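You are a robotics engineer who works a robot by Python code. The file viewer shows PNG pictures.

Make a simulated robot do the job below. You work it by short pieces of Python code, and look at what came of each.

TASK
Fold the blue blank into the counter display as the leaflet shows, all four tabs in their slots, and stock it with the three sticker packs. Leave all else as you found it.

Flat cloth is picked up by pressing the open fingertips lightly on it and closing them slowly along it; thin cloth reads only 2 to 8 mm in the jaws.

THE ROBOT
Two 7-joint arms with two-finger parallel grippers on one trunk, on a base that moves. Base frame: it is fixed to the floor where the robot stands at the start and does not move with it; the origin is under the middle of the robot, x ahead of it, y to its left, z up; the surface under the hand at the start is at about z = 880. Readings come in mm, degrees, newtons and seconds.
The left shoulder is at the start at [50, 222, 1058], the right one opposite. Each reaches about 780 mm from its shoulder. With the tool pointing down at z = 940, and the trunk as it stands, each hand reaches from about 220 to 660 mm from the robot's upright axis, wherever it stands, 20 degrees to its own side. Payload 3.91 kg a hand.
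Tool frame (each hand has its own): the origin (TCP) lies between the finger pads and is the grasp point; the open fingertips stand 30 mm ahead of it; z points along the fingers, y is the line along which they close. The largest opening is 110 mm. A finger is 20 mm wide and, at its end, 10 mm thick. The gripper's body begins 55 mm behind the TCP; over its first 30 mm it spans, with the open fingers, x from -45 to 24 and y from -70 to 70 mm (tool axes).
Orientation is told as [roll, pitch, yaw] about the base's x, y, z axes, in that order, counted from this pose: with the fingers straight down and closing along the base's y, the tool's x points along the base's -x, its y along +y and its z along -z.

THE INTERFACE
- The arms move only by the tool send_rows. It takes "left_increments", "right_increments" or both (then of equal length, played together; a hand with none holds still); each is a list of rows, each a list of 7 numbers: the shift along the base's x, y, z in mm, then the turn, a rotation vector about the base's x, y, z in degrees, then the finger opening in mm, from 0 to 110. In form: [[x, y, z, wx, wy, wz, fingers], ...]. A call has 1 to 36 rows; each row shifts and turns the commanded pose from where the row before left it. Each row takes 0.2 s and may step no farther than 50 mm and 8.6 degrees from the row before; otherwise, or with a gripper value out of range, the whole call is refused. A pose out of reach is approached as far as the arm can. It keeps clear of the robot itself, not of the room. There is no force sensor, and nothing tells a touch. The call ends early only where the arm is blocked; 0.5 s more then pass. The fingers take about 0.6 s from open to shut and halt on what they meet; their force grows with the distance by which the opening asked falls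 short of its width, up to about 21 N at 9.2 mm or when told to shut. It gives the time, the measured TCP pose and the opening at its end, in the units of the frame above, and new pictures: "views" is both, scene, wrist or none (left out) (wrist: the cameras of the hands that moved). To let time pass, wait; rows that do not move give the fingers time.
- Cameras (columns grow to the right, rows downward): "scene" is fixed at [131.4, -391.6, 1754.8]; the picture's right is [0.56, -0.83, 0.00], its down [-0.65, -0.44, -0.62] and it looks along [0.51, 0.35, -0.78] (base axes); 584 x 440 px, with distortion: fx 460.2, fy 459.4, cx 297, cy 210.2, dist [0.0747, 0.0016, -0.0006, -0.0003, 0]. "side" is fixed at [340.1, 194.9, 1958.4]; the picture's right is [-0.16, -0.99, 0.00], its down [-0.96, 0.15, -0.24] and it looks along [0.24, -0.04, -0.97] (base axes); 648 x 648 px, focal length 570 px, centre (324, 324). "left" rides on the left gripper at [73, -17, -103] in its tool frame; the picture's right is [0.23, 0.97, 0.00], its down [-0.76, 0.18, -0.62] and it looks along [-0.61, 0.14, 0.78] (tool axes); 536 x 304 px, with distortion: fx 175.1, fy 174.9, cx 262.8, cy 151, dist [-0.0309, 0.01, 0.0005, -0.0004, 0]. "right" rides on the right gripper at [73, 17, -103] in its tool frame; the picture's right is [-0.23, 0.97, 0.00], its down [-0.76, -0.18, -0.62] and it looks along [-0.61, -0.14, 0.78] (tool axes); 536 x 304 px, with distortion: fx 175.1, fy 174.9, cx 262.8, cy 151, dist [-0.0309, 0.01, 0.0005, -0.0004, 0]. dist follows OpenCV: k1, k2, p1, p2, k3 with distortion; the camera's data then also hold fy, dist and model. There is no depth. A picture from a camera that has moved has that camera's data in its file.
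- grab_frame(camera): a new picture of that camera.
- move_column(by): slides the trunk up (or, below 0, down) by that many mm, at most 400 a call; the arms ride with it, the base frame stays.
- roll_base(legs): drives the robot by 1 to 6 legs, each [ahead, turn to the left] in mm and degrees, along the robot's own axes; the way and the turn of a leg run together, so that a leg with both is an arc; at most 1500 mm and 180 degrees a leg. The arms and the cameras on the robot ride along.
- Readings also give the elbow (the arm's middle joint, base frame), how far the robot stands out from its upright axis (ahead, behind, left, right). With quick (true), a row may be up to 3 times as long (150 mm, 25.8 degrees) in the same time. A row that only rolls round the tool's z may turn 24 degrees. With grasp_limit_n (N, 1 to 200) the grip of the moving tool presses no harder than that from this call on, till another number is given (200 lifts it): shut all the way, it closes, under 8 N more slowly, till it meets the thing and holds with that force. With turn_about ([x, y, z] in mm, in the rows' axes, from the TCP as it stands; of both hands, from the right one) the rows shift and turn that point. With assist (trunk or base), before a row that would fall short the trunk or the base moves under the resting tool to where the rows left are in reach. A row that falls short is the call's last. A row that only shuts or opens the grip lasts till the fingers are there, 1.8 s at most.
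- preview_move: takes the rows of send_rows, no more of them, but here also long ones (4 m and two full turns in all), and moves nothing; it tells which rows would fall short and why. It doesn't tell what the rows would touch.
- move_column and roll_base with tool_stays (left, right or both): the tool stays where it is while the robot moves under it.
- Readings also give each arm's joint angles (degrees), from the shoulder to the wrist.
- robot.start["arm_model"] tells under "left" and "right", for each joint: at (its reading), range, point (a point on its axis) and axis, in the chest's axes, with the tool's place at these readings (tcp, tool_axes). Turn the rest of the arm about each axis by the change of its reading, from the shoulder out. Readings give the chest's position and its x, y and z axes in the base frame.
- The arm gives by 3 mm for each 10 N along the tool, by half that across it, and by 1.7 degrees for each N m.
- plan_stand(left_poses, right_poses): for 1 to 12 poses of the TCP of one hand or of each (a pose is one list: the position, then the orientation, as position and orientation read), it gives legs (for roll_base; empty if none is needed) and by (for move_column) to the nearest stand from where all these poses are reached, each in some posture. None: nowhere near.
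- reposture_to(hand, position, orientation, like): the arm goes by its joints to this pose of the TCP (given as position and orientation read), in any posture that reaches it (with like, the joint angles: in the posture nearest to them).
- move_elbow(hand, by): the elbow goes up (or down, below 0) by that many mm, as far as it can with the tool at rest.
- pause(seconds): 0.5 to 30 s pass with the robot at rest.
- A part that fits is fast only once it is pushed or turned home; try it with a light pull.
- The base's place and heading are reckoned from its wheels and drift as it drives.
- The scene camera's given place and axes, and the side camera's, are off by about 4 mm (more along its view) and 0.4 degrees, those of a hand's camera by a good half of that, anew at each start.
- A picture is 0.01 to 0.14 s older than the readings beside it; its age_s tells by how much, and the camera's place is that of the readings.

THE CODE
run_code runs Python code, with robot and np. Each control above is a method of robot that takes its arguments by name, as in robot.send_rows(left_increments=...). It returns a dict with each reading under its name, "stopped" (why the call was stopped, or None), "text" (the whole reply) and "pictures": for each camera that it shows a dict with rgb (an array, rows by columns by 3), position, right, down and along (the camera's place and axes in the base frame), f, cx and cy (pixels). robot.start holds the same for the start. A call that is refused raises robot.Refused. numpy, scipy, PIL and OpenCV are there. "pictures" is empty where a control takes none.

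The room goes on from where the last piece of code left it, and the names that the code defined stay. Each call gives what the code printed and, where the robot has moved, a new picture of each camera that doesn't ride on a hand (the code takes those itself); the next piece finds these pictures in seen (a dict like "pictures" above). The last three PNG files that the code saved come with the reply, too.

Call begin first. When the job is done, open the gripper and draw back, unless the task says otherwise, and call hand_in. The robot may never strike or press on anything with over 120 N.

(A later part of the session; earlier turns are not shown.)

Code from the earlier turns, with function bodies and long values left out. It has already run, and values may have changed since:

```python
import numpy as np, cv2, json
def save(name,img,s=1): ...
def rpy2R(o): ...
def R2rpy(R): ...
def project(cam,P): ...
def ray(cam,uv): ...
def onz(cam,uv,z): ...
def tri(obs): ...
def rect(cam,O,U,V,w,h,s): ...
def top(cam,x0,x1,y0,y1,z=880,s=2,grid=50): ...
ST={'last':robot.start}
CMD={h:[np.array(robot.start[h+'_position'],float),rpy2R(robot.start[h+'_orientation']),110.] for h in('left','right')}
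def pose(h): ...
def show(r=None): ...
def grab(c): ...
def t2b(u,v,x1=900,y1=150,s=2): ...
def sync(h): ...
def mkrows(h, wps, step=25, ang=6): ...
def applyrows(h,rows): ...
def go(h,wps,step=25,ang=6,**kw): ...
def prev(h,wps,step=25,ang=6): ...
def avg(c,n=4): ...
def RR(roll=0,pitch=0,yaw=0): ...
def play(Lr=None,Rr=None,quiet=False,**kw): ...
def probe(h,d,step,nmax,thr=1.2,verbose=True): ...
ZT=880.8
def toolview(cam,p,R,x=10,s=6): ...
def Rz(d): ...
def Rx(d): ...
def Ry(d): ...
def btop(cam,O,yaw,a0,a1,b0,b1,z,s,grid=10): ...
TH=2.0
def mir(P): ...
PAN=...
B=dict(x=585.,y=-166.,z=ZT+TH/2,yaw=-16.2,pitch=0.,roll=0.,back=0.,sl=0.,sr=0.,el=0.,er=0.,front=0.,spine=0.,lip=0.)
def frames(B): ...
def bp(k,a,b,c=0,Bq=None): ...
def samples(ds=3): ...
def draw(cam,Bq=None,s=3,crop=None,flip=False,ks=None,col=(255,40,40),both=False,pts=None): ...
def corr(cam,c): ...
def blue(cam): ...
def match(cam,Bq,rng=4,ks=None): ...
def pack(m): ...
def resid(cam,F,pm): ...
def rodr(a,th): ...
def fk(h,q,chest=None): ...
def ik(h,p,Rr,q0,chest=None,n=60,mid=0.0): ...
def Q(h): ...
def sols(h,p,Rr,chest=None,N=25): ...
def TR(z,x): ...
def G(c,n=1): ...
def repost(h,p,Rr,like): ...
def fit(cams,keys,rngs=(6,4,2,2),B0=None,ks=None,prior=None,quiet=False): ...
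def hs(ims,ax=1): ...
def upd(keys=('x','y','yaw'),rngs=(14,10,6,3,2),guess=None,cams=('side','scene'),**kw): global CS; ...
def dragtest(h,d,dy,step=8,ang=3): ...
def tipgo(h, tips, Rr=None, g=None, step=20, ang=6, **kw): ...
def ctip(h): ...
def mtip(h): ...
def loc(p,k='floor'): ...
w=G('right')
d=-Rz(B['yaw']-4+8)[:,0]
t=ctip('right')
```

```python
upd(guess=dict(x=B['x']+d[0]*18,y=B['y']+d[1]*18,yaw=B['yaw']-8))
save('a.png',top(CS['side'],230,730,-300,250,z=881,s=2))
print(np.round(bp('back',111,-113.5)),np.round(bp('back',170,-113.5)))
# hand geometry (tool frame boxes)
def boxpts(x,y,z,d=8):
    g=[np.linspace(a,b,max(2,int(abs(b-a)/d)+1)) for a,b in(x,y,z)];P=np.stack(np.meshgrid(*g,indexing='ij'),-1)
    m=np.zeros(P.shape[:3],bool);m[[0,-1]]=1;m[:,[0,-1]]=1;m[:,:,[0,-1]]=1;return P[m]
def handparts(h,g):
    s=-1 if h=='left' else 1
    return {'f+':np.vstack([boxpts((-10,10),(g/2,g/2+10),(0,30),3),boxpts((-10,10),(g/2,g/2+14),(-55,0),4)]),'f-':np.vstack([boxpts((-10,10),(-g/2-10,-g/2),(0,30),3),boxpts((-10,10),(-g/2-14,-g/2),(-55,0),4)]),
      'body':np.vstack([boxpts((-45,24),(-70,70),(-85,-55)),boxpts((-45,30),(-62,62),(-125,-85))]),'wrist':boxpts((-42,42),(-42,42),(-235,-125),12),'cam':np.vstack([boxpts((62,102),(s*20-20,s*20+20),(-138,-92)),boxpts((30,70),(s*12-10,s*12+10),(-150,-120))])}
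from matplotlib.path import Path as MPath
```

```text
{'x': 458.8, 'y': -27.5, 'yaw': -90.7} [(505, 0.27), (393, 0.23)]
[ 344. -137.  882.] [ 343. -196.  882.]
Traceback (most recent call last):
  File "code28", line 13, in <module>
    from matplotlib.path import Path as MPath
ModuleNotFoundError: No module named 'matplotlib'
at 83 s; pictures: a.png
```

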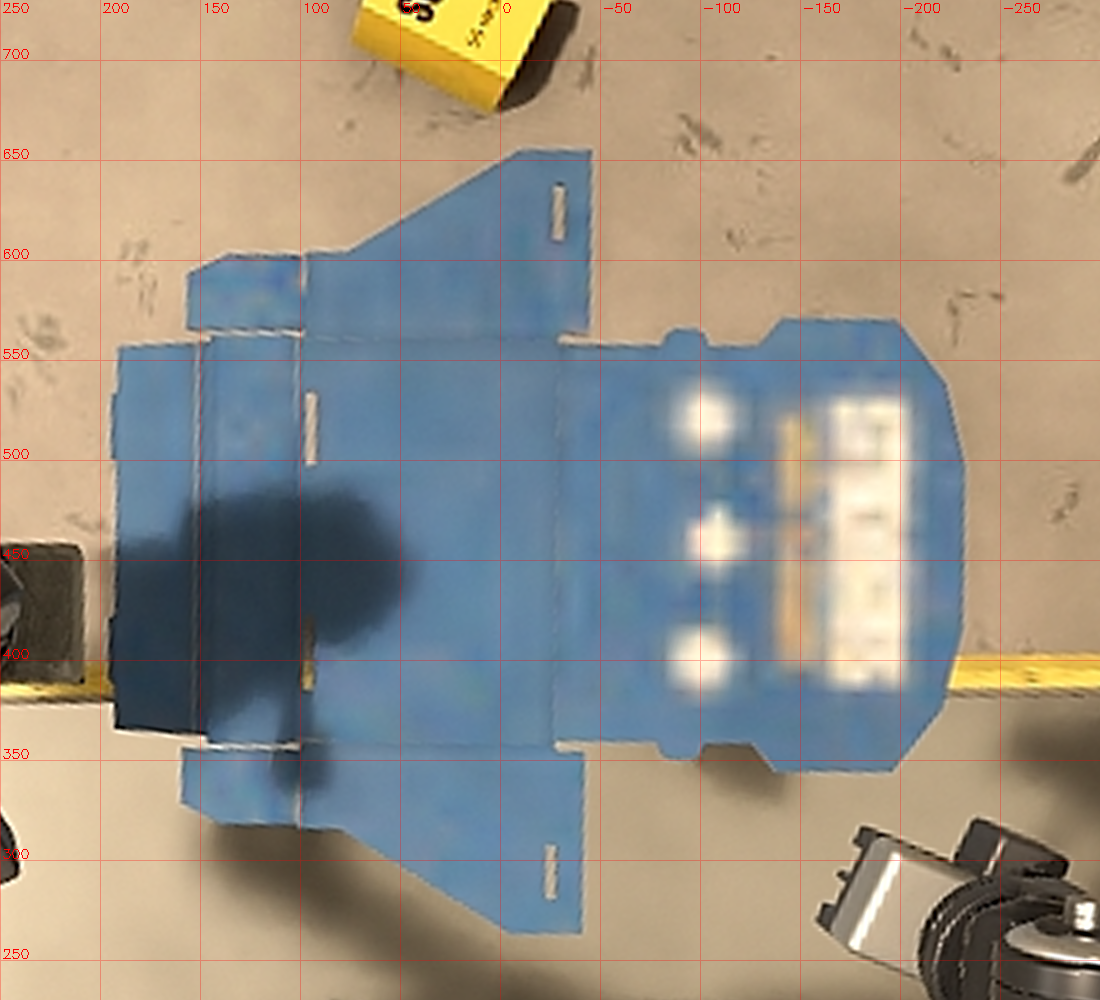

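```python
XE=378.
def polyd(P,Q):
    # signed 2D distance of points Q to polygon P (neg inside)
    P=np.array(P,float);A=P;Bv=np.roll(P,-1,0);D=Bv-A
    t=np.clip(((Q[:,None]-A)*D).sum(2)/(D*D).sum(1),0,1);dist=np.linalg.norm(Q[:,None]-(A+t[...,None]*D),axis=2).min(1)
    c=((A[:,1]>Q[:,None,1])!=(Bv[:,1]>Q[:,None,1]))&(Q[:,None,0]<A[:,0]+(Q[:,None,1]-A[:,1])*D[:,0]/np.where(D[:,1]==0,1e-9,D[:,1]))
    return np.where(c.sum(1)%2==1,-dist,dist)
def hpts(h,tip,Rr,g): return {k:(P-[0,0,30])@Rr.T+tip for k,P in handparts(h,g).items()}
def clear(h,tip,Rr,g,Bq=None,lim=15):
    F=frames(Bq or B);out={}
    for n,P in hpts(h,np.array(tip,float),Rr,g).items():
        for k,ps in PAN.items():
            Rk,tk=F[k];Lc=(P-tk)@Rk;m=np.abs(Lc[:,2])<lim+2
            if not m.any():continue
            Lc=Lc[m];d=np.hypot(np.maximum(polyd(ps[0],Lc[:,:2]),0),np.maximum(np.abs(Lc[:,2])-1,0)).min()
            if d<lim:out[n+':'+k]=round(float(d),1)
        dx=XE-P[:,0];dz=P[:,2]-ZT;d=np.where((dx<0)&(dz<0),np.maximum(dx,dz),np.hypot(np.maximum(dx,0),np.maximum(dz,0))).min()
        if d<lim:out[n+':table']=round(float(d),1)
    return out
from scipy.spatial import cKDTree
def armpts(h,q):
    P=fk(h,q)[2];return np.vstack([np.linspace(P[3],P[5],15),np.linspace(P[1],P[3],12)])
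def hh(l,r,ql=None,qr=None):
    A=np.vstack(list(hpts('left',*l).values()));Bq=np.vstack(list(hpts('right',*r).values()));ta,tb=cKDTree(A),cKDTree(Bq)
    d=ta.query(Bq)[0].min()
    if ql is not None: d=min(d,tb.query(armpts('left',ql))[0].min()-45)
    if qr is not None: d=min(d,ta.query(armpts('right',qr))[0].min()-45)
    return round(float(d))
def touch(h,k,a,b,Rr,g,side,Bq=None,parts=('f+','f-'),gap=0):
    # tip position near panel point (a,b) so that the fingers just touch the panel's face; side=+1 printed/inner face, -1 outer face
    Rk,tk=frames(Bq or B)[k];tip=tk+Rk@np.array([a,b,0.]);P=np.vstack([v for n,v in hpts(h,tip,Rr,g).items() if n in parts]);Lc=(P-tk)@Rk
    m=polyd(PAN[k][0],Lc[:,:2])<1;off=(TH/2+gap)-(side*Lc[m,2]).min();return tip+Rk[:,2]*side*off
def cur(h): return (ctip(h),CMD[h][1],CMD[h][2])
RL=RR(0,-42,B['yaw']);tl=touch('left','floor',-45,0,RL,100,1);print(tl,clear('left',tl,RL,100,lim=40))
ql,e,m=ik('left',tl-RL[:,2]*30,RL,Q('left'),mid=.3);print(np.round(ql),e,m)
qr=Q('right')
def Rlift(th): return RR(0,np.interp(th,[0,30,90,130],[-50,-50,-38,-30]),np.interp(th,[0,30,90,130],[30,30,40,40]))
for th in(0,15,30,45,60,75,90,105,120,130):
    Bq={**B,'back':th};Rr=Rlift(th);t=touch('right','back',145,-96,Rr,0,-1,Bq)
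    qr,e,m=ik('right',t-Rr[:,2]*30,Rr,qr,mid=.2)
    print(th,np.round(t),clear('right',t,Rr,0,Bq,lim=25),np.round(qr),round(e,1),round(m),'hh',hh((tl,RL,100),(t,Rr,0),ql,qr),{k:v for k,v in clear('left',tl,RL,100,Bq,lim=25).items() if 'back' in k})
```

```text
[459.33543278  17.51020197 889.49130606] {'f+:floor': 0.0, 'f+:back': 39.9, 'f+:table': 2.0, 'f-:floor': 0.0, 'f-:back': 39.9, 'f-:table': 2.0, 'cam:spine': 36.7, 'cam:lip': 29.1, 'cam:table': 31.1}
[ 58.  35. -75.  88.  95. -54. -51.] 4.601782064168903e-13 55.56077620336902
0 [ 361. -171.  846.] {'f+:back': 3.6, 'f+:table': 11.3, 'f-:back': 0.0, 'f-:table': 6.3} [ 38.  69. -94. 129. -17. -38.  80.] 0.0 15 hh 179 {}
15 [ 361. -174.  892.] {'f+:back': 1.2, 'f+:table': 20.3, 'f-:back': 0.0, 'f-:table': 16.3} [ 37.  75. -85. 137.  -5. -40.  71.] 0.0 7 hh 177 {}
30 [ 361. -164.  934.] {'f+:back': 0.0, 'f-:back': 1.7} [ 38.  76. -79. 144.   5. -45.  64.] 0.0 0 hh 173 {}
45 [ 361. -144.  970.] {'f+:back': 0.5, 'f-:back': 5.3} [ 45.  73. -74. 144.  23. -53.  55.] 29.6 0 hh 168 {}
60 [ 362. -112. 1000.] {'f+:back': 0.0, 'f-:back': 7.0} [ 53.  64. -71. 144.  36. -66.  52.] 36.0 0 hh 146 {}
75 [ 362.  -78. 1018.] {'f+:back': 0.0, 'f-:back': 7.6} [ 63.  54. -73. 144.  44. -74.  53.] 16.9 0 hh 119 {}
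90 [ 363.  -40. 1027.] {'f+:back': 0.0, 'f-:back': 7.6} [ 74.  44. -80. 142.  50. -77.  58.] 0.0 2 hh 90 {}
105 [ 363.   -0. 1025.] {'f+:back': 0.0, 'f-:back': 7.3} [ 83.  33. -87. 136.  54. -78.  65.] 0.0 8 hh 60 {}
120 [ 364.   38. 1012.] {'f+:back': 0.0, 'f-:back': 6.6} [ 87.  23. -92. 128.  56. -77.  69.] 0.0 16 hh 30 {'f+:back': 24.3, 'f-:back': 24.3, 'body:back': 7.8}
130 [364.  61. 998.] {'f+:back': 0.0, 'f-:back': 5.8} [ 87.  17. -94. 123.  57. -76.  70.] 0.0 21 hh 13 {'f+:back': 18.5, 'f-:back': 18.5, 'body:back': 0.7, 'wrist:back': 4.0}
at 83 s; pictures: none, as the robot has not moved
```

```python
def Rlift(th): return RR(0,np.interp(th,[0,30,60,90,130],[-50,-48,-42,-38,-30]),np.interp(th,[0,30,60,90,130],[35,55,58,45,30]))
qr=Q('right')
for th in(0,15,30,45,60,75,90,105,120,130):
    Bq={**B,'back':th};Rr=Rlift(th);t=touch('right','back',145,-96,Rr,0,-1,Bq)
    qr,e,m=ik('right',t-Rr[:,2]*30,Rr,qr,mid=.2)
    print(th,np.round(t),clear('right',t,Rr,0,Bq,lim=25),np.round(qr),round(e,1),round(m),'hh',hh((tl,RL,100),(t,Rr,0),ql,qr))
_go=go
def go(h,wps,step=25,ang=6,check=True,**kw):
    rows=mkrows(h,wps,step,ang)
    if check and len(rows)>2:
        pr=rows if len(rows)<=36 else mkrows(h,[w[:3] for w in wps],1e4,170)
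        tx=robot.preview_move(**{h+'_increments':[[float(x) for x in r] for r in pr]})['text']
        if 'every row is in reach' not in tx: print(tx);raise RuntimeError('preview')
    return play(rows if h=='left' else None,rows if h=='right' else None,**kw)
tipgo('left',[(tl+[0,100,110],RR(0,-25,-70),100),(tl+[0,10,30],RL,100),(tl+[0,0,6],RL,100)],step=25)
probe('left',[0,0,-1],1.5,10,thr=2.5)
```

```text
0 [ 361. -171.  846.] {'f+:back': 3.0, 'f+:table': 11.6, 'f-:back': 0.0, 'f-:table': 5.9} [ 40.  71. -94. 128. -15. -31.  76.] 0.0 16 hh 180
15 [ 361. -174.  892.] {'f+:back': 0.0, 'f+:table': 20.2, 'f-:back': 0.0, 'f-:table': 14.2} [ 46.  79. -90. 132.  17. -22.  45.] 0.0 12 hh 178
30 [ 361. -163.  935.] {'f+:back': 0.8, 'f-:back': 2.6} [ 56.  81. -88. 133.  60. -23.   4.] 0.0 11 hh 174
45 [ 361. -140.  973.] {'f+:back': 0.0, 'f-:back': 3.6} [ 57.  78. -79. 138.  65. -36.   7.] 0.0 6 hh 168
60 [ 362. -111. 1000.] {'f+:back': 0.0, 'f-:back': 4.5} [ 61.  70. -73. 139.  67. -49.  13.] 0.0 5 hh 147
75 [ 362.  -78. 1018.] {'f+:back': 0.0, 'f-:back': 5.9} [ 64.  59. -72. 142.  58. -63.  32.] 0.0 2 hh 119
90 [ 363.  -40. 1027.] {'f+:back': 0.0, 'f-:back': 7.0} [ 72.  46. -77. 141.  53. -74.  50.] 0.0 3 hh 90
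105 [ 363.   -0. 1025.] {'f+:back': 0.0, 'f-:back': 7.4} [ 82.  33. -87. 136.  53. -78.  66.] 0.0 8 hh 60
120 [ 364.   38. 1012.] {'f+:back': 0.0, 'f-:back': 7.1} [ 89.  20. -94. 128.  55. -79.  78.] 0.0 16 hh 30
130 [364.  61. 998.] {'f+:back': 0.0, 'f-:back': 6.6} [ 91.  13. -98. 122.  57. -79.  84.] 0.0 22 hh 14
left t 87.0 [458.8  37.2 917.9] [-0.2, -41.9, -90.7] g 99.7 err [-0.8 -0.4  0.1] [ 0.1  0.1 -0.2] J [62.8, 35.8, -81.9, 88.9, 100.1, -50.8, -51.2]
[459.6  37.6 916.3] [457.9  38.9 917. ] -0.6 [-0.4, 0.7, 1221.6] [-0.1, -41.9, -90.7]
[459.6  37.6 914.8] [457.6  37.8 913.7] 1.2 [-0.3, 0.7, 1221.6] [-0.2, -42.1, -90.7]
[459.6  37.6 913.3] [459.   36.5 912.8] 0.6 [-0.4, 0.7, 1221.6] [-0.2, -42.1, -90.6]
[459.6  37.6 911.8] [458.1  38.2 911. ] 0.9 [-0.4, 0.7, 1222.0] [-0.1, -42.1, -90.6]
[459.6  37.6 910.3] [458.1  38.3 910.9] -0.5 [-0.8, 0.7, 1222.1] [0.0, -42.2, -90.8]
[459.6  37.6 908.8] [458.1  38.3 910.8] -1.9 [-1.0, -0.2, 1222.2] [0.1, -42.2, -90.8]
[459.6  37.6 907.3] [458.1  38.4 910.6] -3.2 [-1.3, -0.2, 1222.2] [-0.1, -42.3, -90.9]
at 90 s; pictures: scene, side
```

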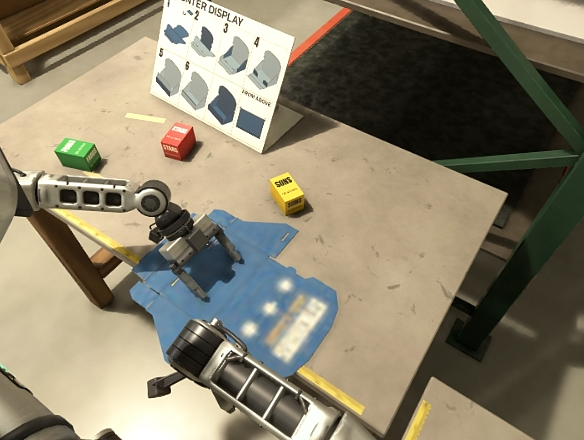

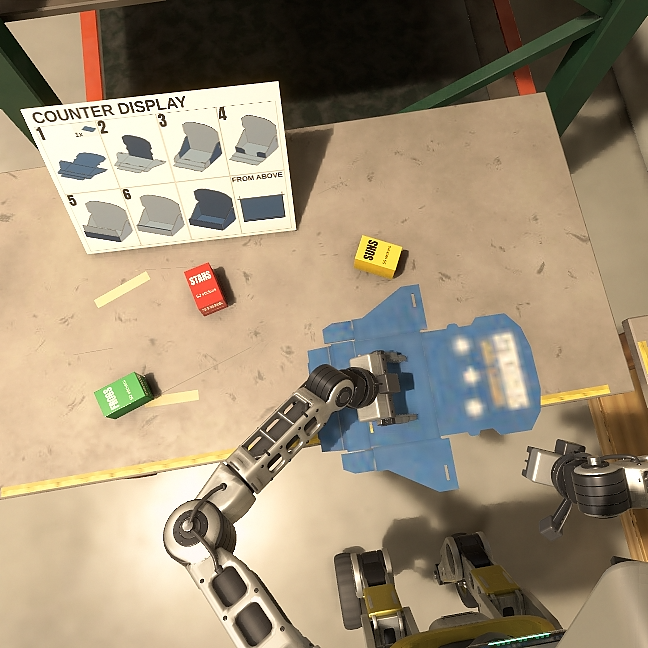

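```python
def Rlift(th): return RR(0,np.interp(th,[0,30,60,90,130],[-50,-44,-35,-32,-30]),np.interp(th,[0,30,60,90,130],[35,55,58,45,30]))
def liftpt(th,b=-96): Rr=Rlift(th);return (touch('right','back',145,b,Rr,0,-1,{**B,'back':th}),Rr,0)
t0=liftpt(0,-99)[0];R0_=Rlift(0)
print(clear('right',t0+[-35,0,-5],R0_,0,lim=30))
tipgo('right',[([300,-175,920],RR(0,-20,5),0),(t0+[-40,0,20],R0_,0),(t0+[-35,0,-5],R0_,0),(t0+[0,0,-5],R0_,0)],step=15)
w=G('right')
tipgo('right',[liftpt(0,-99),liftpt(6,-98)]+[liftpt(th) for th in(12,18,24,30)],step=8)
upd(keys=('x','y','yaw','back'),guess=dict(back=30),cams=('side','scene','left'),rngs=(8,5,3,2))
save('a.png',hs([draw(CS['side'],crop='auto'),draw(CS['scene'],crop='auto')]));save('w.png',hs([draw(w,s=2,flip=True),draw(CS['left'],s=2,flip=True)],0))
```

```text
{'f-:back': 28.9}
right hand would fall short: row 1, 2, 3, 4, 5, 6, 7, 8, 9, 10, 11, 12 (row 1: joint 4 at its end (1 is at the shoulder); short by 4.0 mm and 3.0 degrees; another posture of the arm reaches the last pose; with assist the robot looks for a place from which the rows are in reach)
Traceback (most recent call last):
  File "code31", line 6, in <module>
    tipgo('right',[([300,-175,920],RR(0,-20,5),0),(t0+[-40,0,20],R0_,0),(t0+[-35,0,-5],R0_,0),(t0+[0,0,-5],R0_,0)],step=15)
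    ~~~~~^^^^^^^^^^^^^^^^^^^^^^^^^^^^^^^^^^^^^^^^^^^^^^^^^^^^^^^^^^^^^^^^^^^^^^^^^^^^^^^^^^^^^^^^^^^^^^^^^^^^^^^^^^^^^^^^^^
  File "code23", line 10, in tipgo
    return go(h,w,step=step,ang=ang,**kw)
  File "code30", line 14, in go
    if 'every row is in reach' not in tx: print(tx);raise RuntimeError('preview')
                                                    ^^^^^^^^^^^^^^^^^^^^^^^^^^^^^
RuntimeError: preview
at 90 s; pictures: scene, side
```

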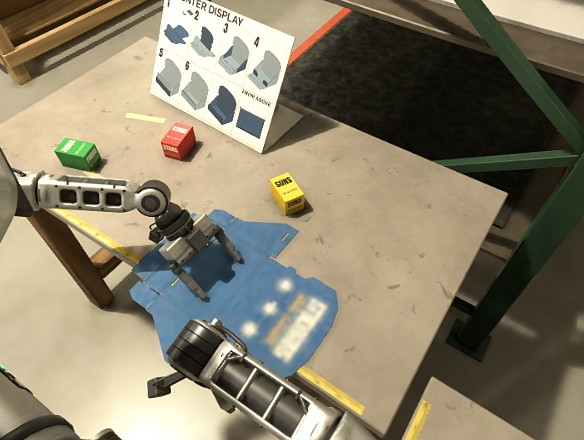

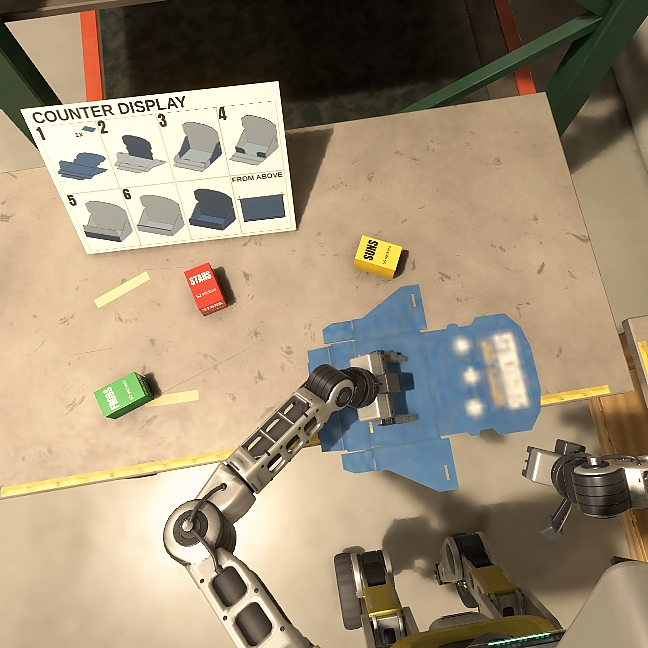

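```python
tipgo('right',[([315,-170,930],RR(0,-8,-10),0),([316,-171,860],RR(0,-15,15),0),(t0+[-35,0,-5],R0_,0),(t0+[0,0,-5],R0_,0)],step=15)
w=G('right')
tipgo('right',[liftpt(0,-99),liftpt(6,-98)]+[liftpt(th) for th in(12,18,24,30)],step=8)
upd(keys=('x','y','yaw','back'),guess=dict(back=30),cams=('side','scene','left'),rngs=(8,5,3,2))
save('a.png',hs([draw(CS['side'],crop='auto'),draw(CS['scene'],crop='auto')]));save('w.png',hs([w['rgb'][::-1,::-1].repeat(2,0).repeat(2,1),draw(CS['left'],s=2,flip=True)],0))
```

```text
right t 95.0 [ 338.  -184.8  860. ] [0.2, -49.9, 34.8] g 0.0 err [-1.3 -0.3  0. ] [ 0.   0.2 -0. ] J [53.0, 69.5, -109.8, 127.1, -21.7, -33.2, 86.3]
right t 98.6 [ 348.3 -180.1  952.2] [0.4, -43.9, 54.6] g 0.0 err [-0.9  1.  -2.8] [ 0.1  0.3 -0.1] J [96.3, 76.9, -128.4, 134.1, 56.0, -23.2, 15.4]
{'x': 460.6, 'y': -27.9, 'yaw': -90.1, 'back': 31.0} [(461, 0.25), (460, 0.23), (127, 1.19)]
at 99 s; pictures: scene, side, a.png, w.png
```

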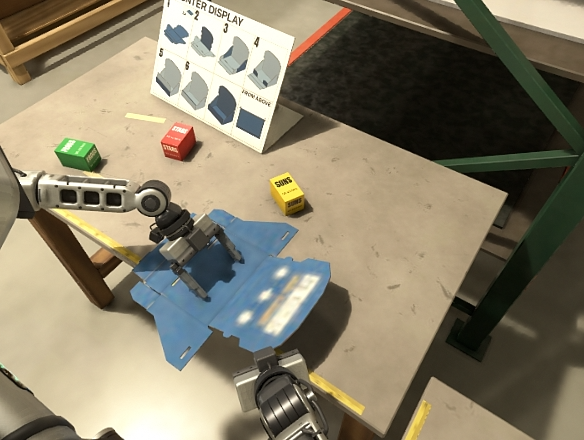

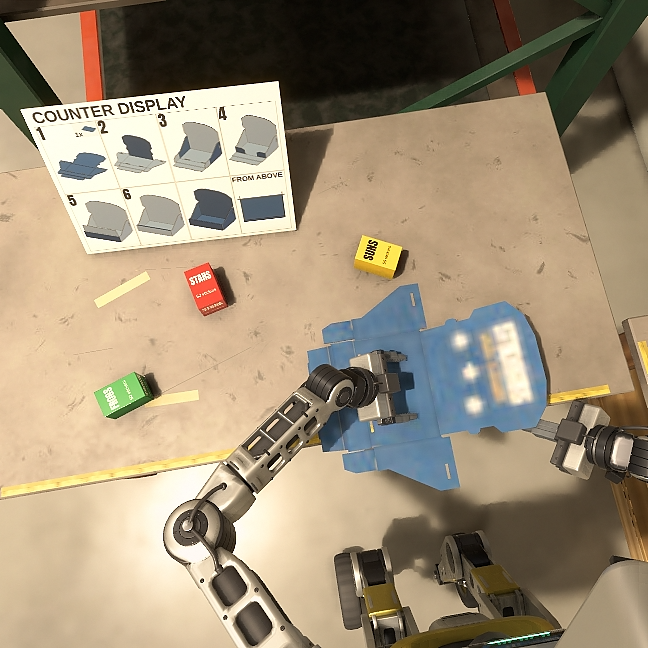

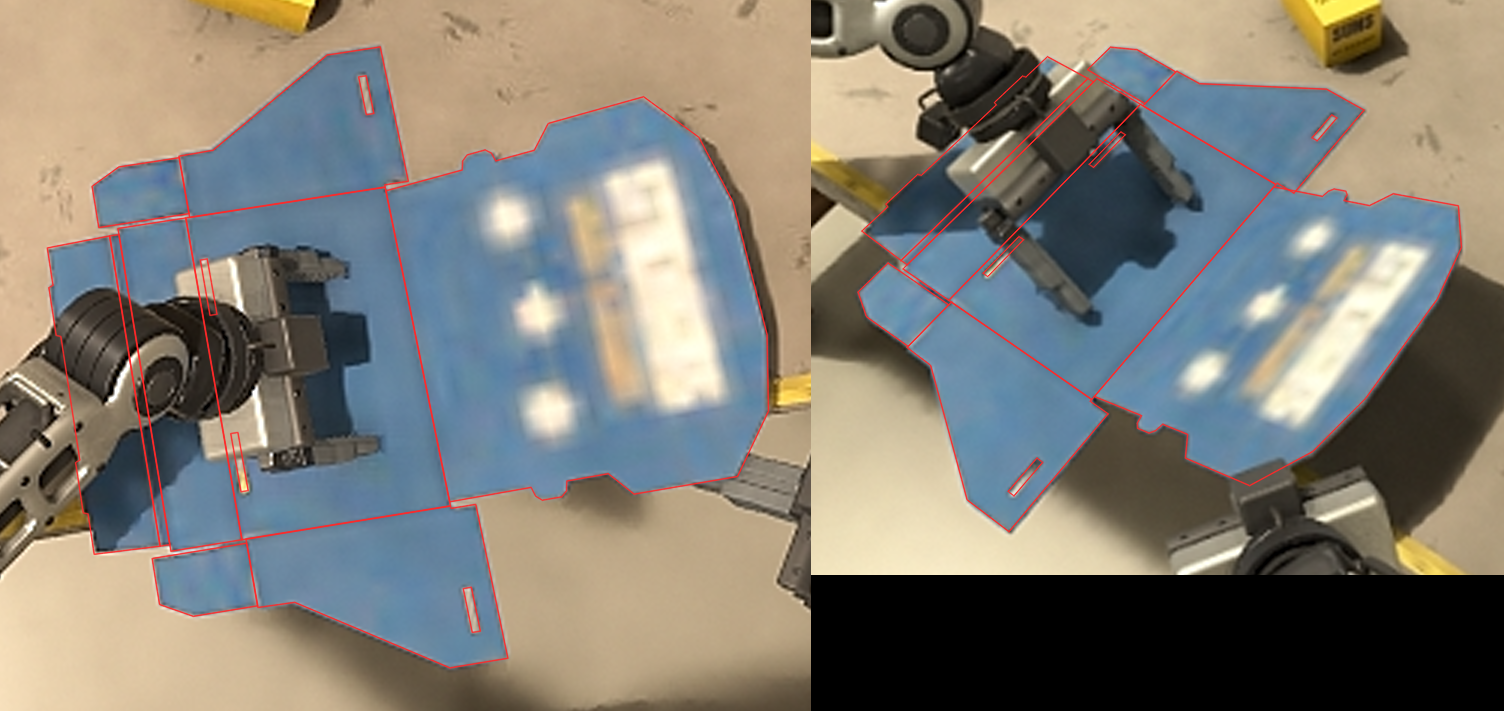

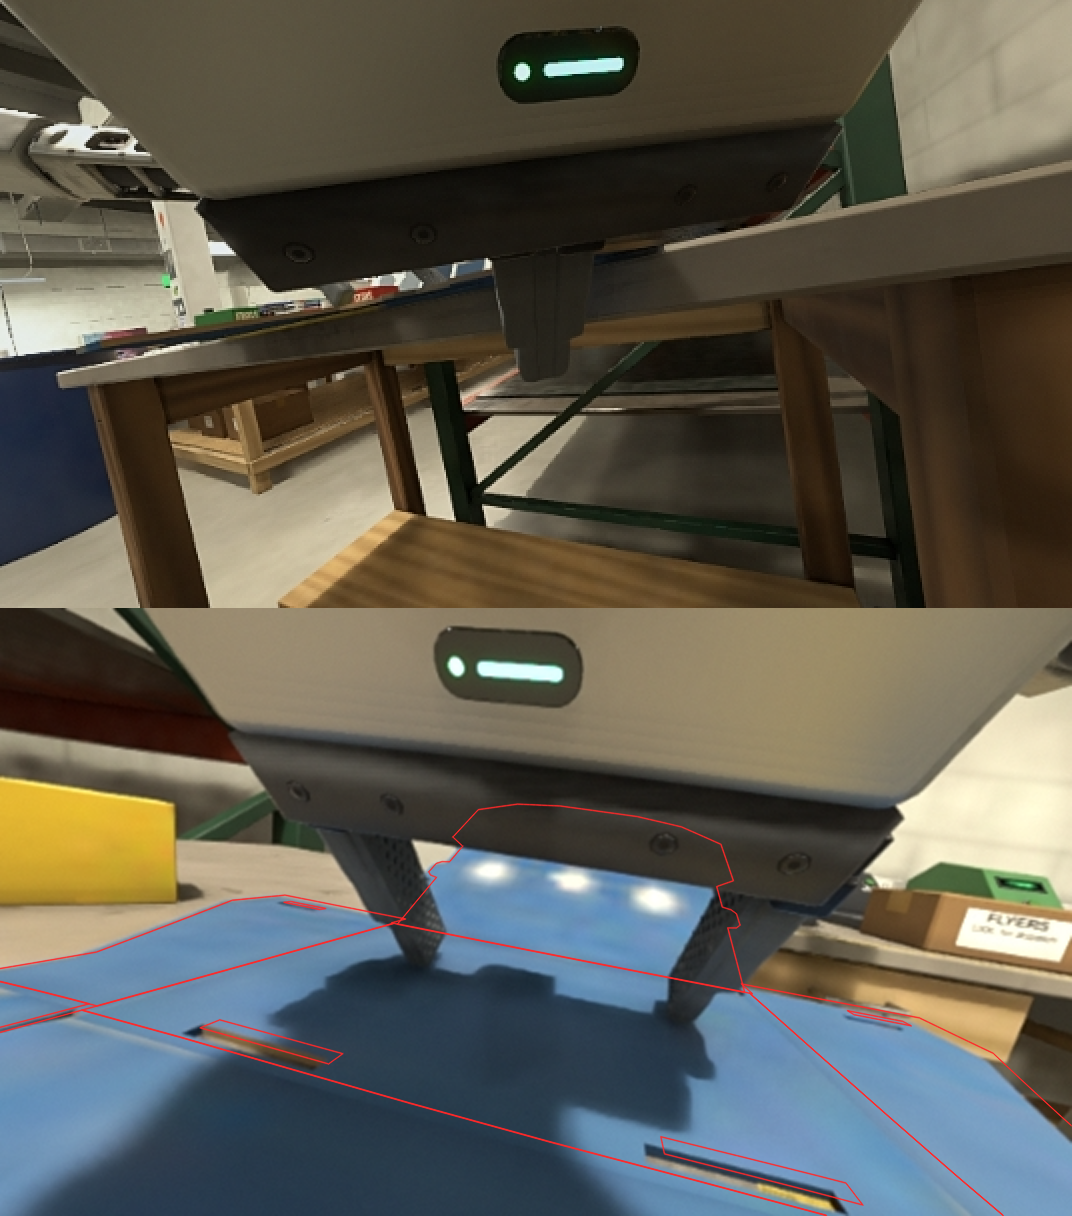

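```python
CALV=[('left',dict(avg('left',2)),dict(B))]
tipgo('right',[liftpt(th) for th in range(36,91,6)],step=10)
upd(keys=('x','y','yaw','back'),guess=dict(back=90),rngs=(8,5,3,2))
A1=hs([draw(CS['side'],crop='auto'),draw(CS['scene'],crop='auto')])
tipgo('right',[liftpt(th) for th in range(84,47,-6)],step=10)
upd(keys=('x','y','yaw','back'),guess=dict(back=60),rngs=(14,10,8,5,3,2))
save('a.png',hs([A1,hs([draw(CS['side'],crop='auto'),draw(CS['scene'],crop='auto')])],0))
```

```text
right t 103.5 [ 353.9  -52.8 1051.2] [0.2, -31.6, 45.0] g 0.0 err [ 0.6  0.3 -1. ] [-0.2  0.4  0.1] J [107.4, 41.3, -107.4, 136.6, 67.7, -57.2, 58.6]
{'x': 461.2, 'y': -27.3, 'yaw': -90.1, 'back': 90.5} [(416, 0.18), (398, 0.23)]
right t 106.7 [ 355.7 -152.8  999.8] [0.4, -38.3, 56.4] g 0.0 err [0.9 1.7 0. ] [-0.1  0.4 -0.2] J [101.6, 71.1, -118.9, 137.1, 69.6, -37.7, 15.6]
{'x': 461.2, 'y': -27.1, 'yaw': -90.1, 'back': 54.9} [(457, 0.27), (431, 0.22)]
at 107 s; pictures: scene, side, a.png
```

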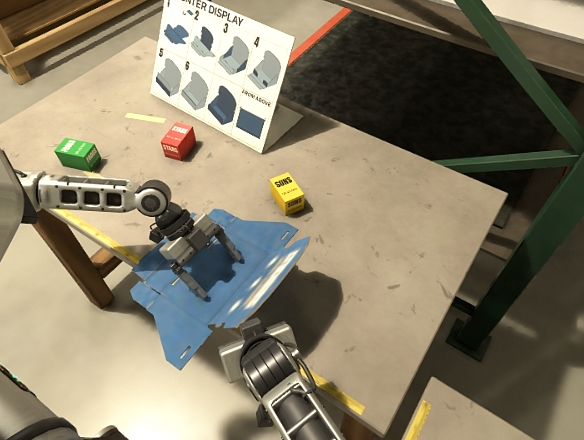

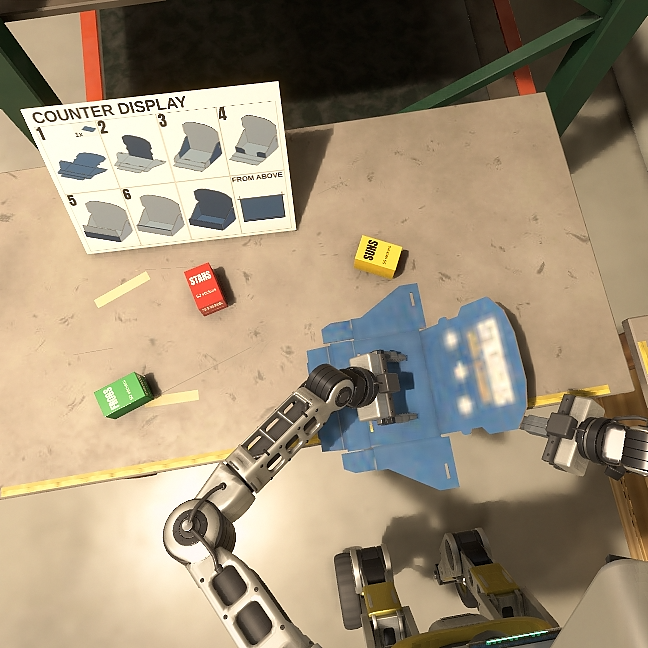

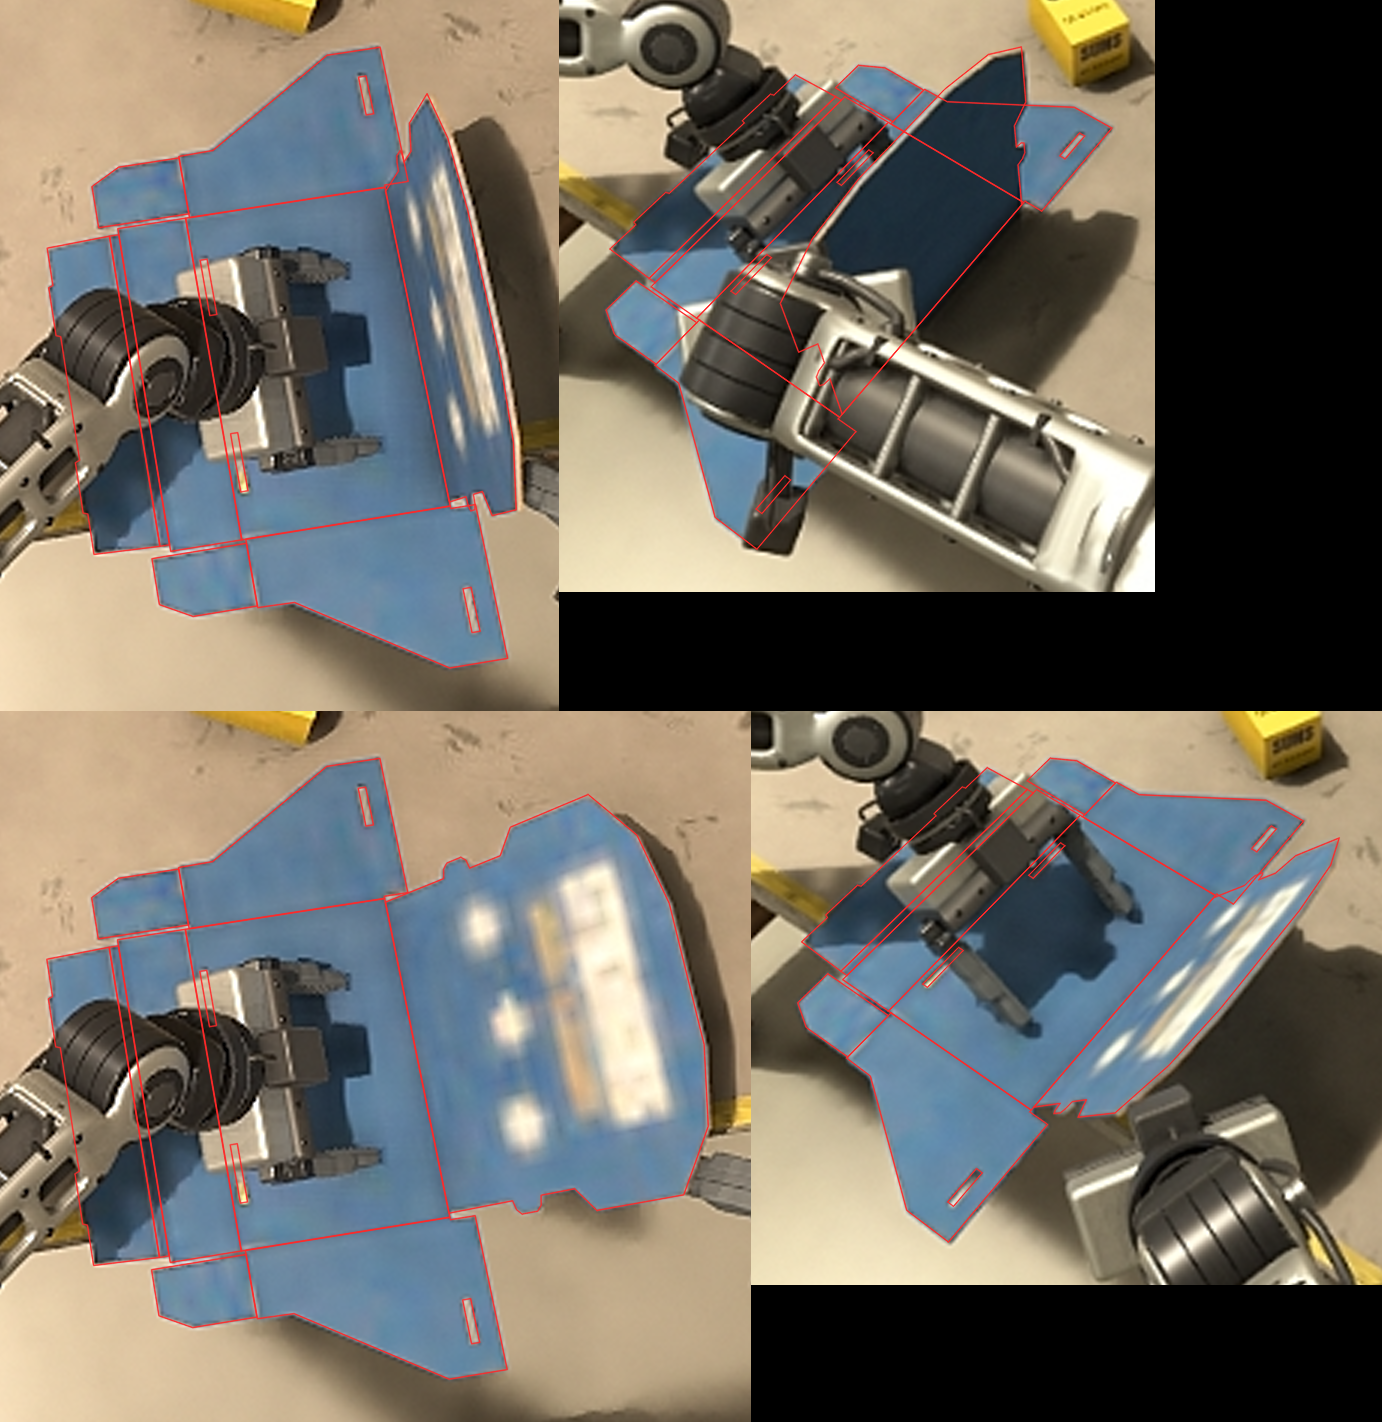

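```python
def fitback(g):
    cs=[G('side'),G('scene')];best=None
    for g0 in (g-8,g,g+8):
        Bq=fit(cs,['back'],rngs=(10,6,3,2),B0={**B,'back':g0},ks=['back'],quiet=True)
        n=sum(int((np.abs(resid(c,frames(Bq),pack(match(c,Bq,2,['back']))))<.8).sum()) for c in cs)
        if best is None or n>best[0]:best=(n,Bq['back'])
    B['back']=best[1];print('back',round(best[1],1),best[0],'t',ST['last']['t']);return cs
robot.pause(seconds=3);fitback(55)
tipgo('right',[liftpt(th) for th in list(range(54,109,6))+[112]],step=10)
fitback(112)
tipgo('right',[liftpt(th) for th in range(106,63,-6)],step=10)
cs=fitback(78)
save('a.png',hs([draw(c,crop='auto') for c in cs]))
```

```text
back 54.9 295 t 106.7
right t 114.5 [ 354.1    9.4 1045.5] [0.3, -30.5, 36.4] g 0.0 err [ 1.2  1.6 -0.7] [-0.   0.5 -0.2] J [104.1, 23.7, -104.2, 129.6, 63.9, -65.7, 77.7]
back 111.9 240 t 114.5
right t 118.1 [ 355.4 -117.  1028.9] [0.3, -34.6, 55.8] g 0.0 err [-0.2  0.8 -1.5] [ 0.1  0.2 -0.3] J [105.9, 60.8, -114.7, 137.8, 72.1, -45.2, 27.4]
back 71.4 179 t 118.1
at 118 s; pictures: scene, side, a.png
```

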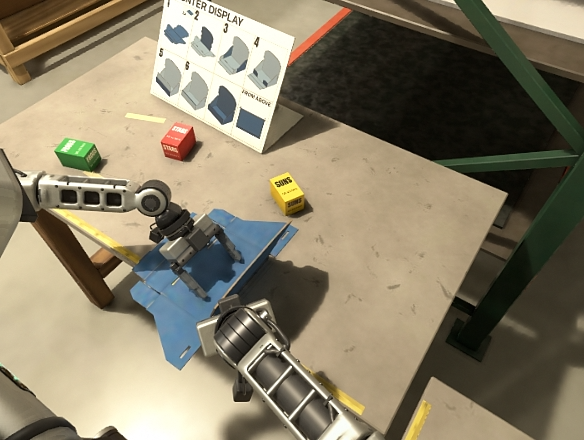

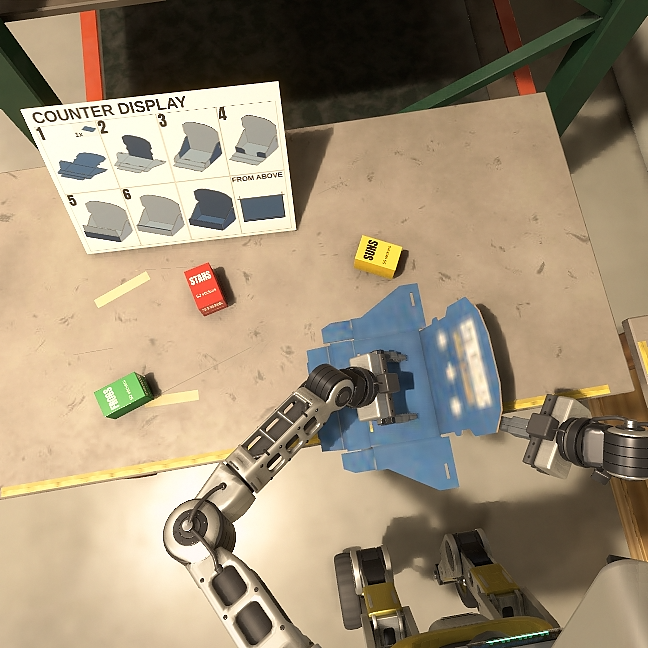

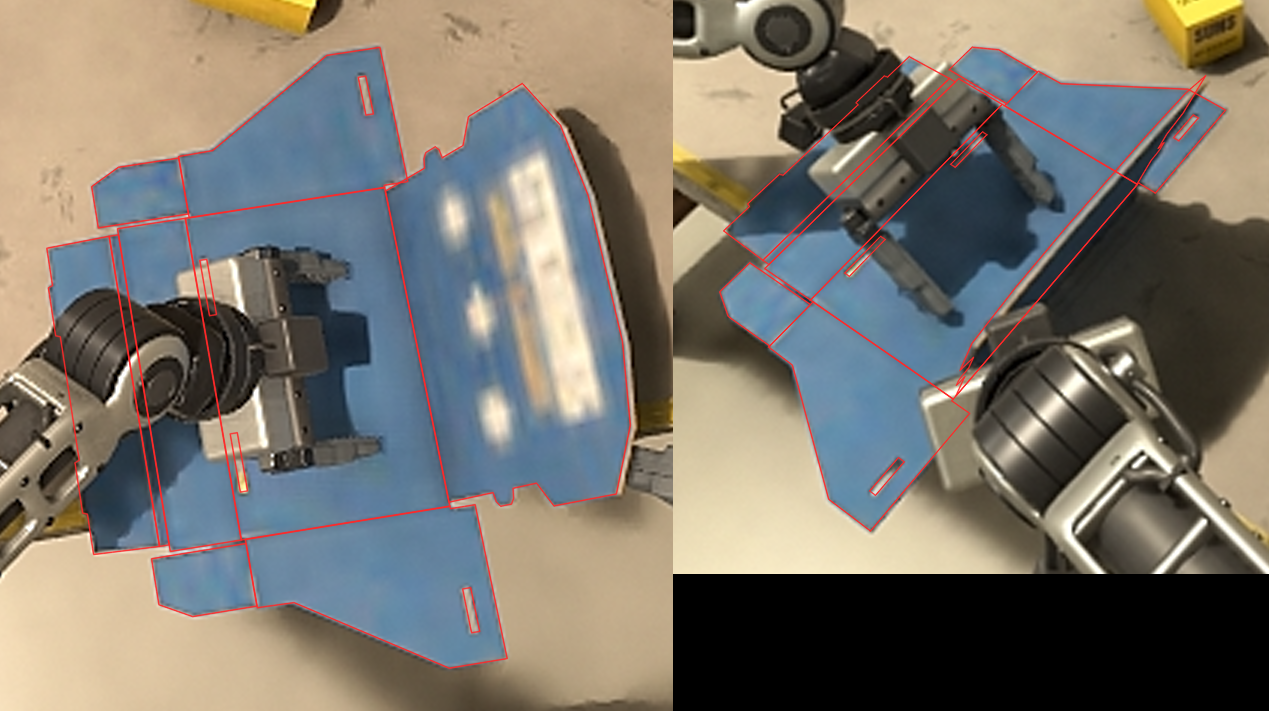

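```python
RL=RR(0,-46,B['yaw']);tl=touch('left','floor',-95,0,RL,100,1);print(tl,clear('left',tl,RL,100,lim=40))
ql,e,m=ik('left',tl-RL[:,2]*30,RL,Q('left'),mid=.3);print(np.round(ql),e,m)
qr=Q('right')
for th in(120,130,136,140):
    Bq={**B,'back':th};t,Rr,_=liftpt(th)
    qr,e,m=ik('right',t-Rr[:,2]*30,Rr,qr,mid=.2)
    print(th,np.round(t),clear('right',t,Rr,0,Bq,lim=25),np.round(qr),round(e,1),round(m),'hh',hh((tl,RL,100),(t,Rr,0),ql,qr),{k:v for k,v in clear('left',tl,RL,100,Bq,lim=35).items() if 'back' in k})
tipgo('left',[ctip('left')+[0,0,14],(tl+[0,0,10],RL,100),(tl+[0,0,3],RL,100)],step=12)
probe('left',[0,0,-1],1.5,10,thr=2.5)
upd(keys=('x','y','yaw','back'),rngs=(5,3,2))
```

```text
[461.32150673  67.94624323 889.993398  ] {'f+:floor': 0.0, 'f+:front': 19.5, 'f+:table': 2.0, 'f-:floor': 0.0, 'f-:front': 19.5, 'f-:table': 2.0, 'cam:lip': 34.7, 'cam:table': 20.6}
[ 51.  41. -66.  89. 101. -58. -61.] 2.346193241934124e-13 55.25664241359689
120 [ 365.   37. 1012.] {'f+:back': 0.0, 'f-:back': 7.2} [ 96.  20. -98. 127.  61. -74.  79.] 0.0 17 hh 65 {}
130 [365.  60. 998.] {'f+:back': 0.0, 'f-:back': 6.6} [ 93.  13. -98. 122.  59. -77.  84.] 0.0 22 hh 40 {'body:back': 30.6}
136 [365.  72. 988.] {'f+:back': 0.0, 'f-:back': 6.0} [ 91.  11. -99. 120.  57. -78.  85.] 0.0 24 hh 29 {'body:back': 14.1, 'wrist:back': 29.9}
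140 [365.  79. 981.] {'f+:back': 0.0, 'f-:back': 5.6} [ 90.  10. -99. 119.  56. -78.  85.] 0.0 25 hh 24 {'body:back': 0.3, 'wrist:back': 25.3}
left t 119.9 [461.   90.8 913. ] [0.3, -46.1, -90.3] g 99.7 err [-0.4  1.3 -0.8] [-0.1 -0.2  0. ] J [59.0, 43.9, -77.6, 89.5, 108.3, -51.6, -62.6]
[461.4  89.5 912.3] [461.2  90.8 912.2] -0.7 [1.0, -0.4, 1214.2] [0.3, -46.1, -90.3]
[461.4  89.5 910.8] [462.7  89.7 910.8] -0.8 [0.9, -0.5, 1214.2] [0.2, -46.1, -90.3]
[461.4  89.5 909.3] [461.5  89.5 911.4] -2.9 [0.7, -0.5, 1214.2] [0.1, -46.2, -90.1]
{'x': 460.7, 'y': -27.0, 'yaw': -90.2, 'back': 71.0} [(475, 0.18), (283, 0.31)]
at 121 s; pictures: scene, side
```

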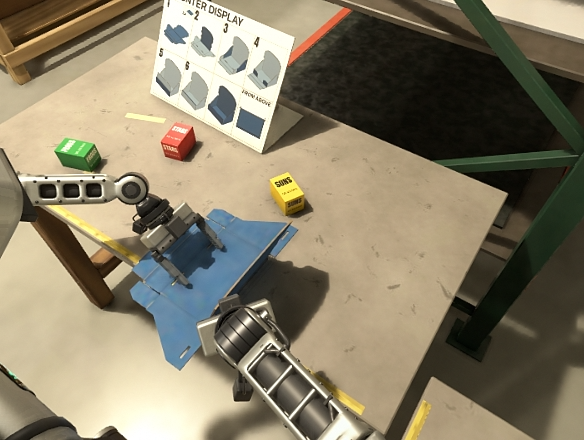

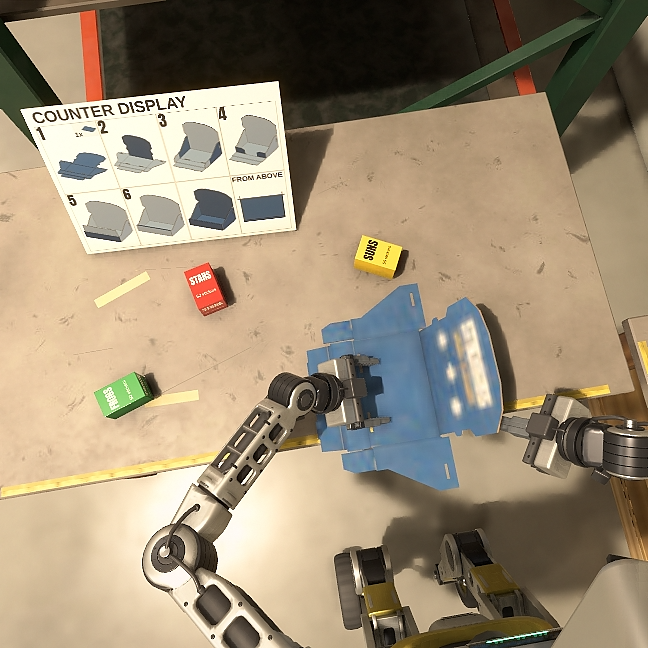

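```python
tipgo('left',[ctip('left')+[0,0,-1]])
def overfold(th,start=70,end=76):
    tipgo('right',[liftpt(a) for a in list(np.arange(start,th-2,6))+[th]],step=10)
    cs=fitback(th);A1=hs([draw(c,crop='auto') for c in cs])
    tipgo('right',[liftpt(a) for a in list(np.arange(th-6,end+2,-6))+[end]],step=10)
    cs=fitback(86);save('a.png',hs([A1,hs([draw(c,crop='auto') for c in cs])],0))
overfold(130,70,74)
```

```text
left t 121.8 [461.3  89.5 911.3] [0.1, -46.3, -90.1] g 99.7 err [-0.1 -0.   3. ] [-0.3 -0.1  0.1] J [58.6, 43.5, -77.5, 88.9, 108.5, -51.5, -63.1]
right t 126.7 [ 351.4   54.4 1022.5] [0.0, -30.1, 29.9] g 0.0 err [-0.6  1.3 -1.3] [ 0.  -0.1 -0.1] J [101.0, 11.2, -104.5, 122.0, 61.5, -70.7, 88.9]
back 129.8 231 t 126.7
right t 130.9 [ 354.1  -92.4 1040.9] [0.3, -33.5, 51.7] g 0.0 err [-0.2  1.5 -1.2] [ 0.1  0.3 -0.1] J [106.0, 53.8, -111.5, 138.4, 68.4, -49.8, 41.0]
back 89.0 196 t 130.9
at 131 s; pictures: scene, side, a.png
```

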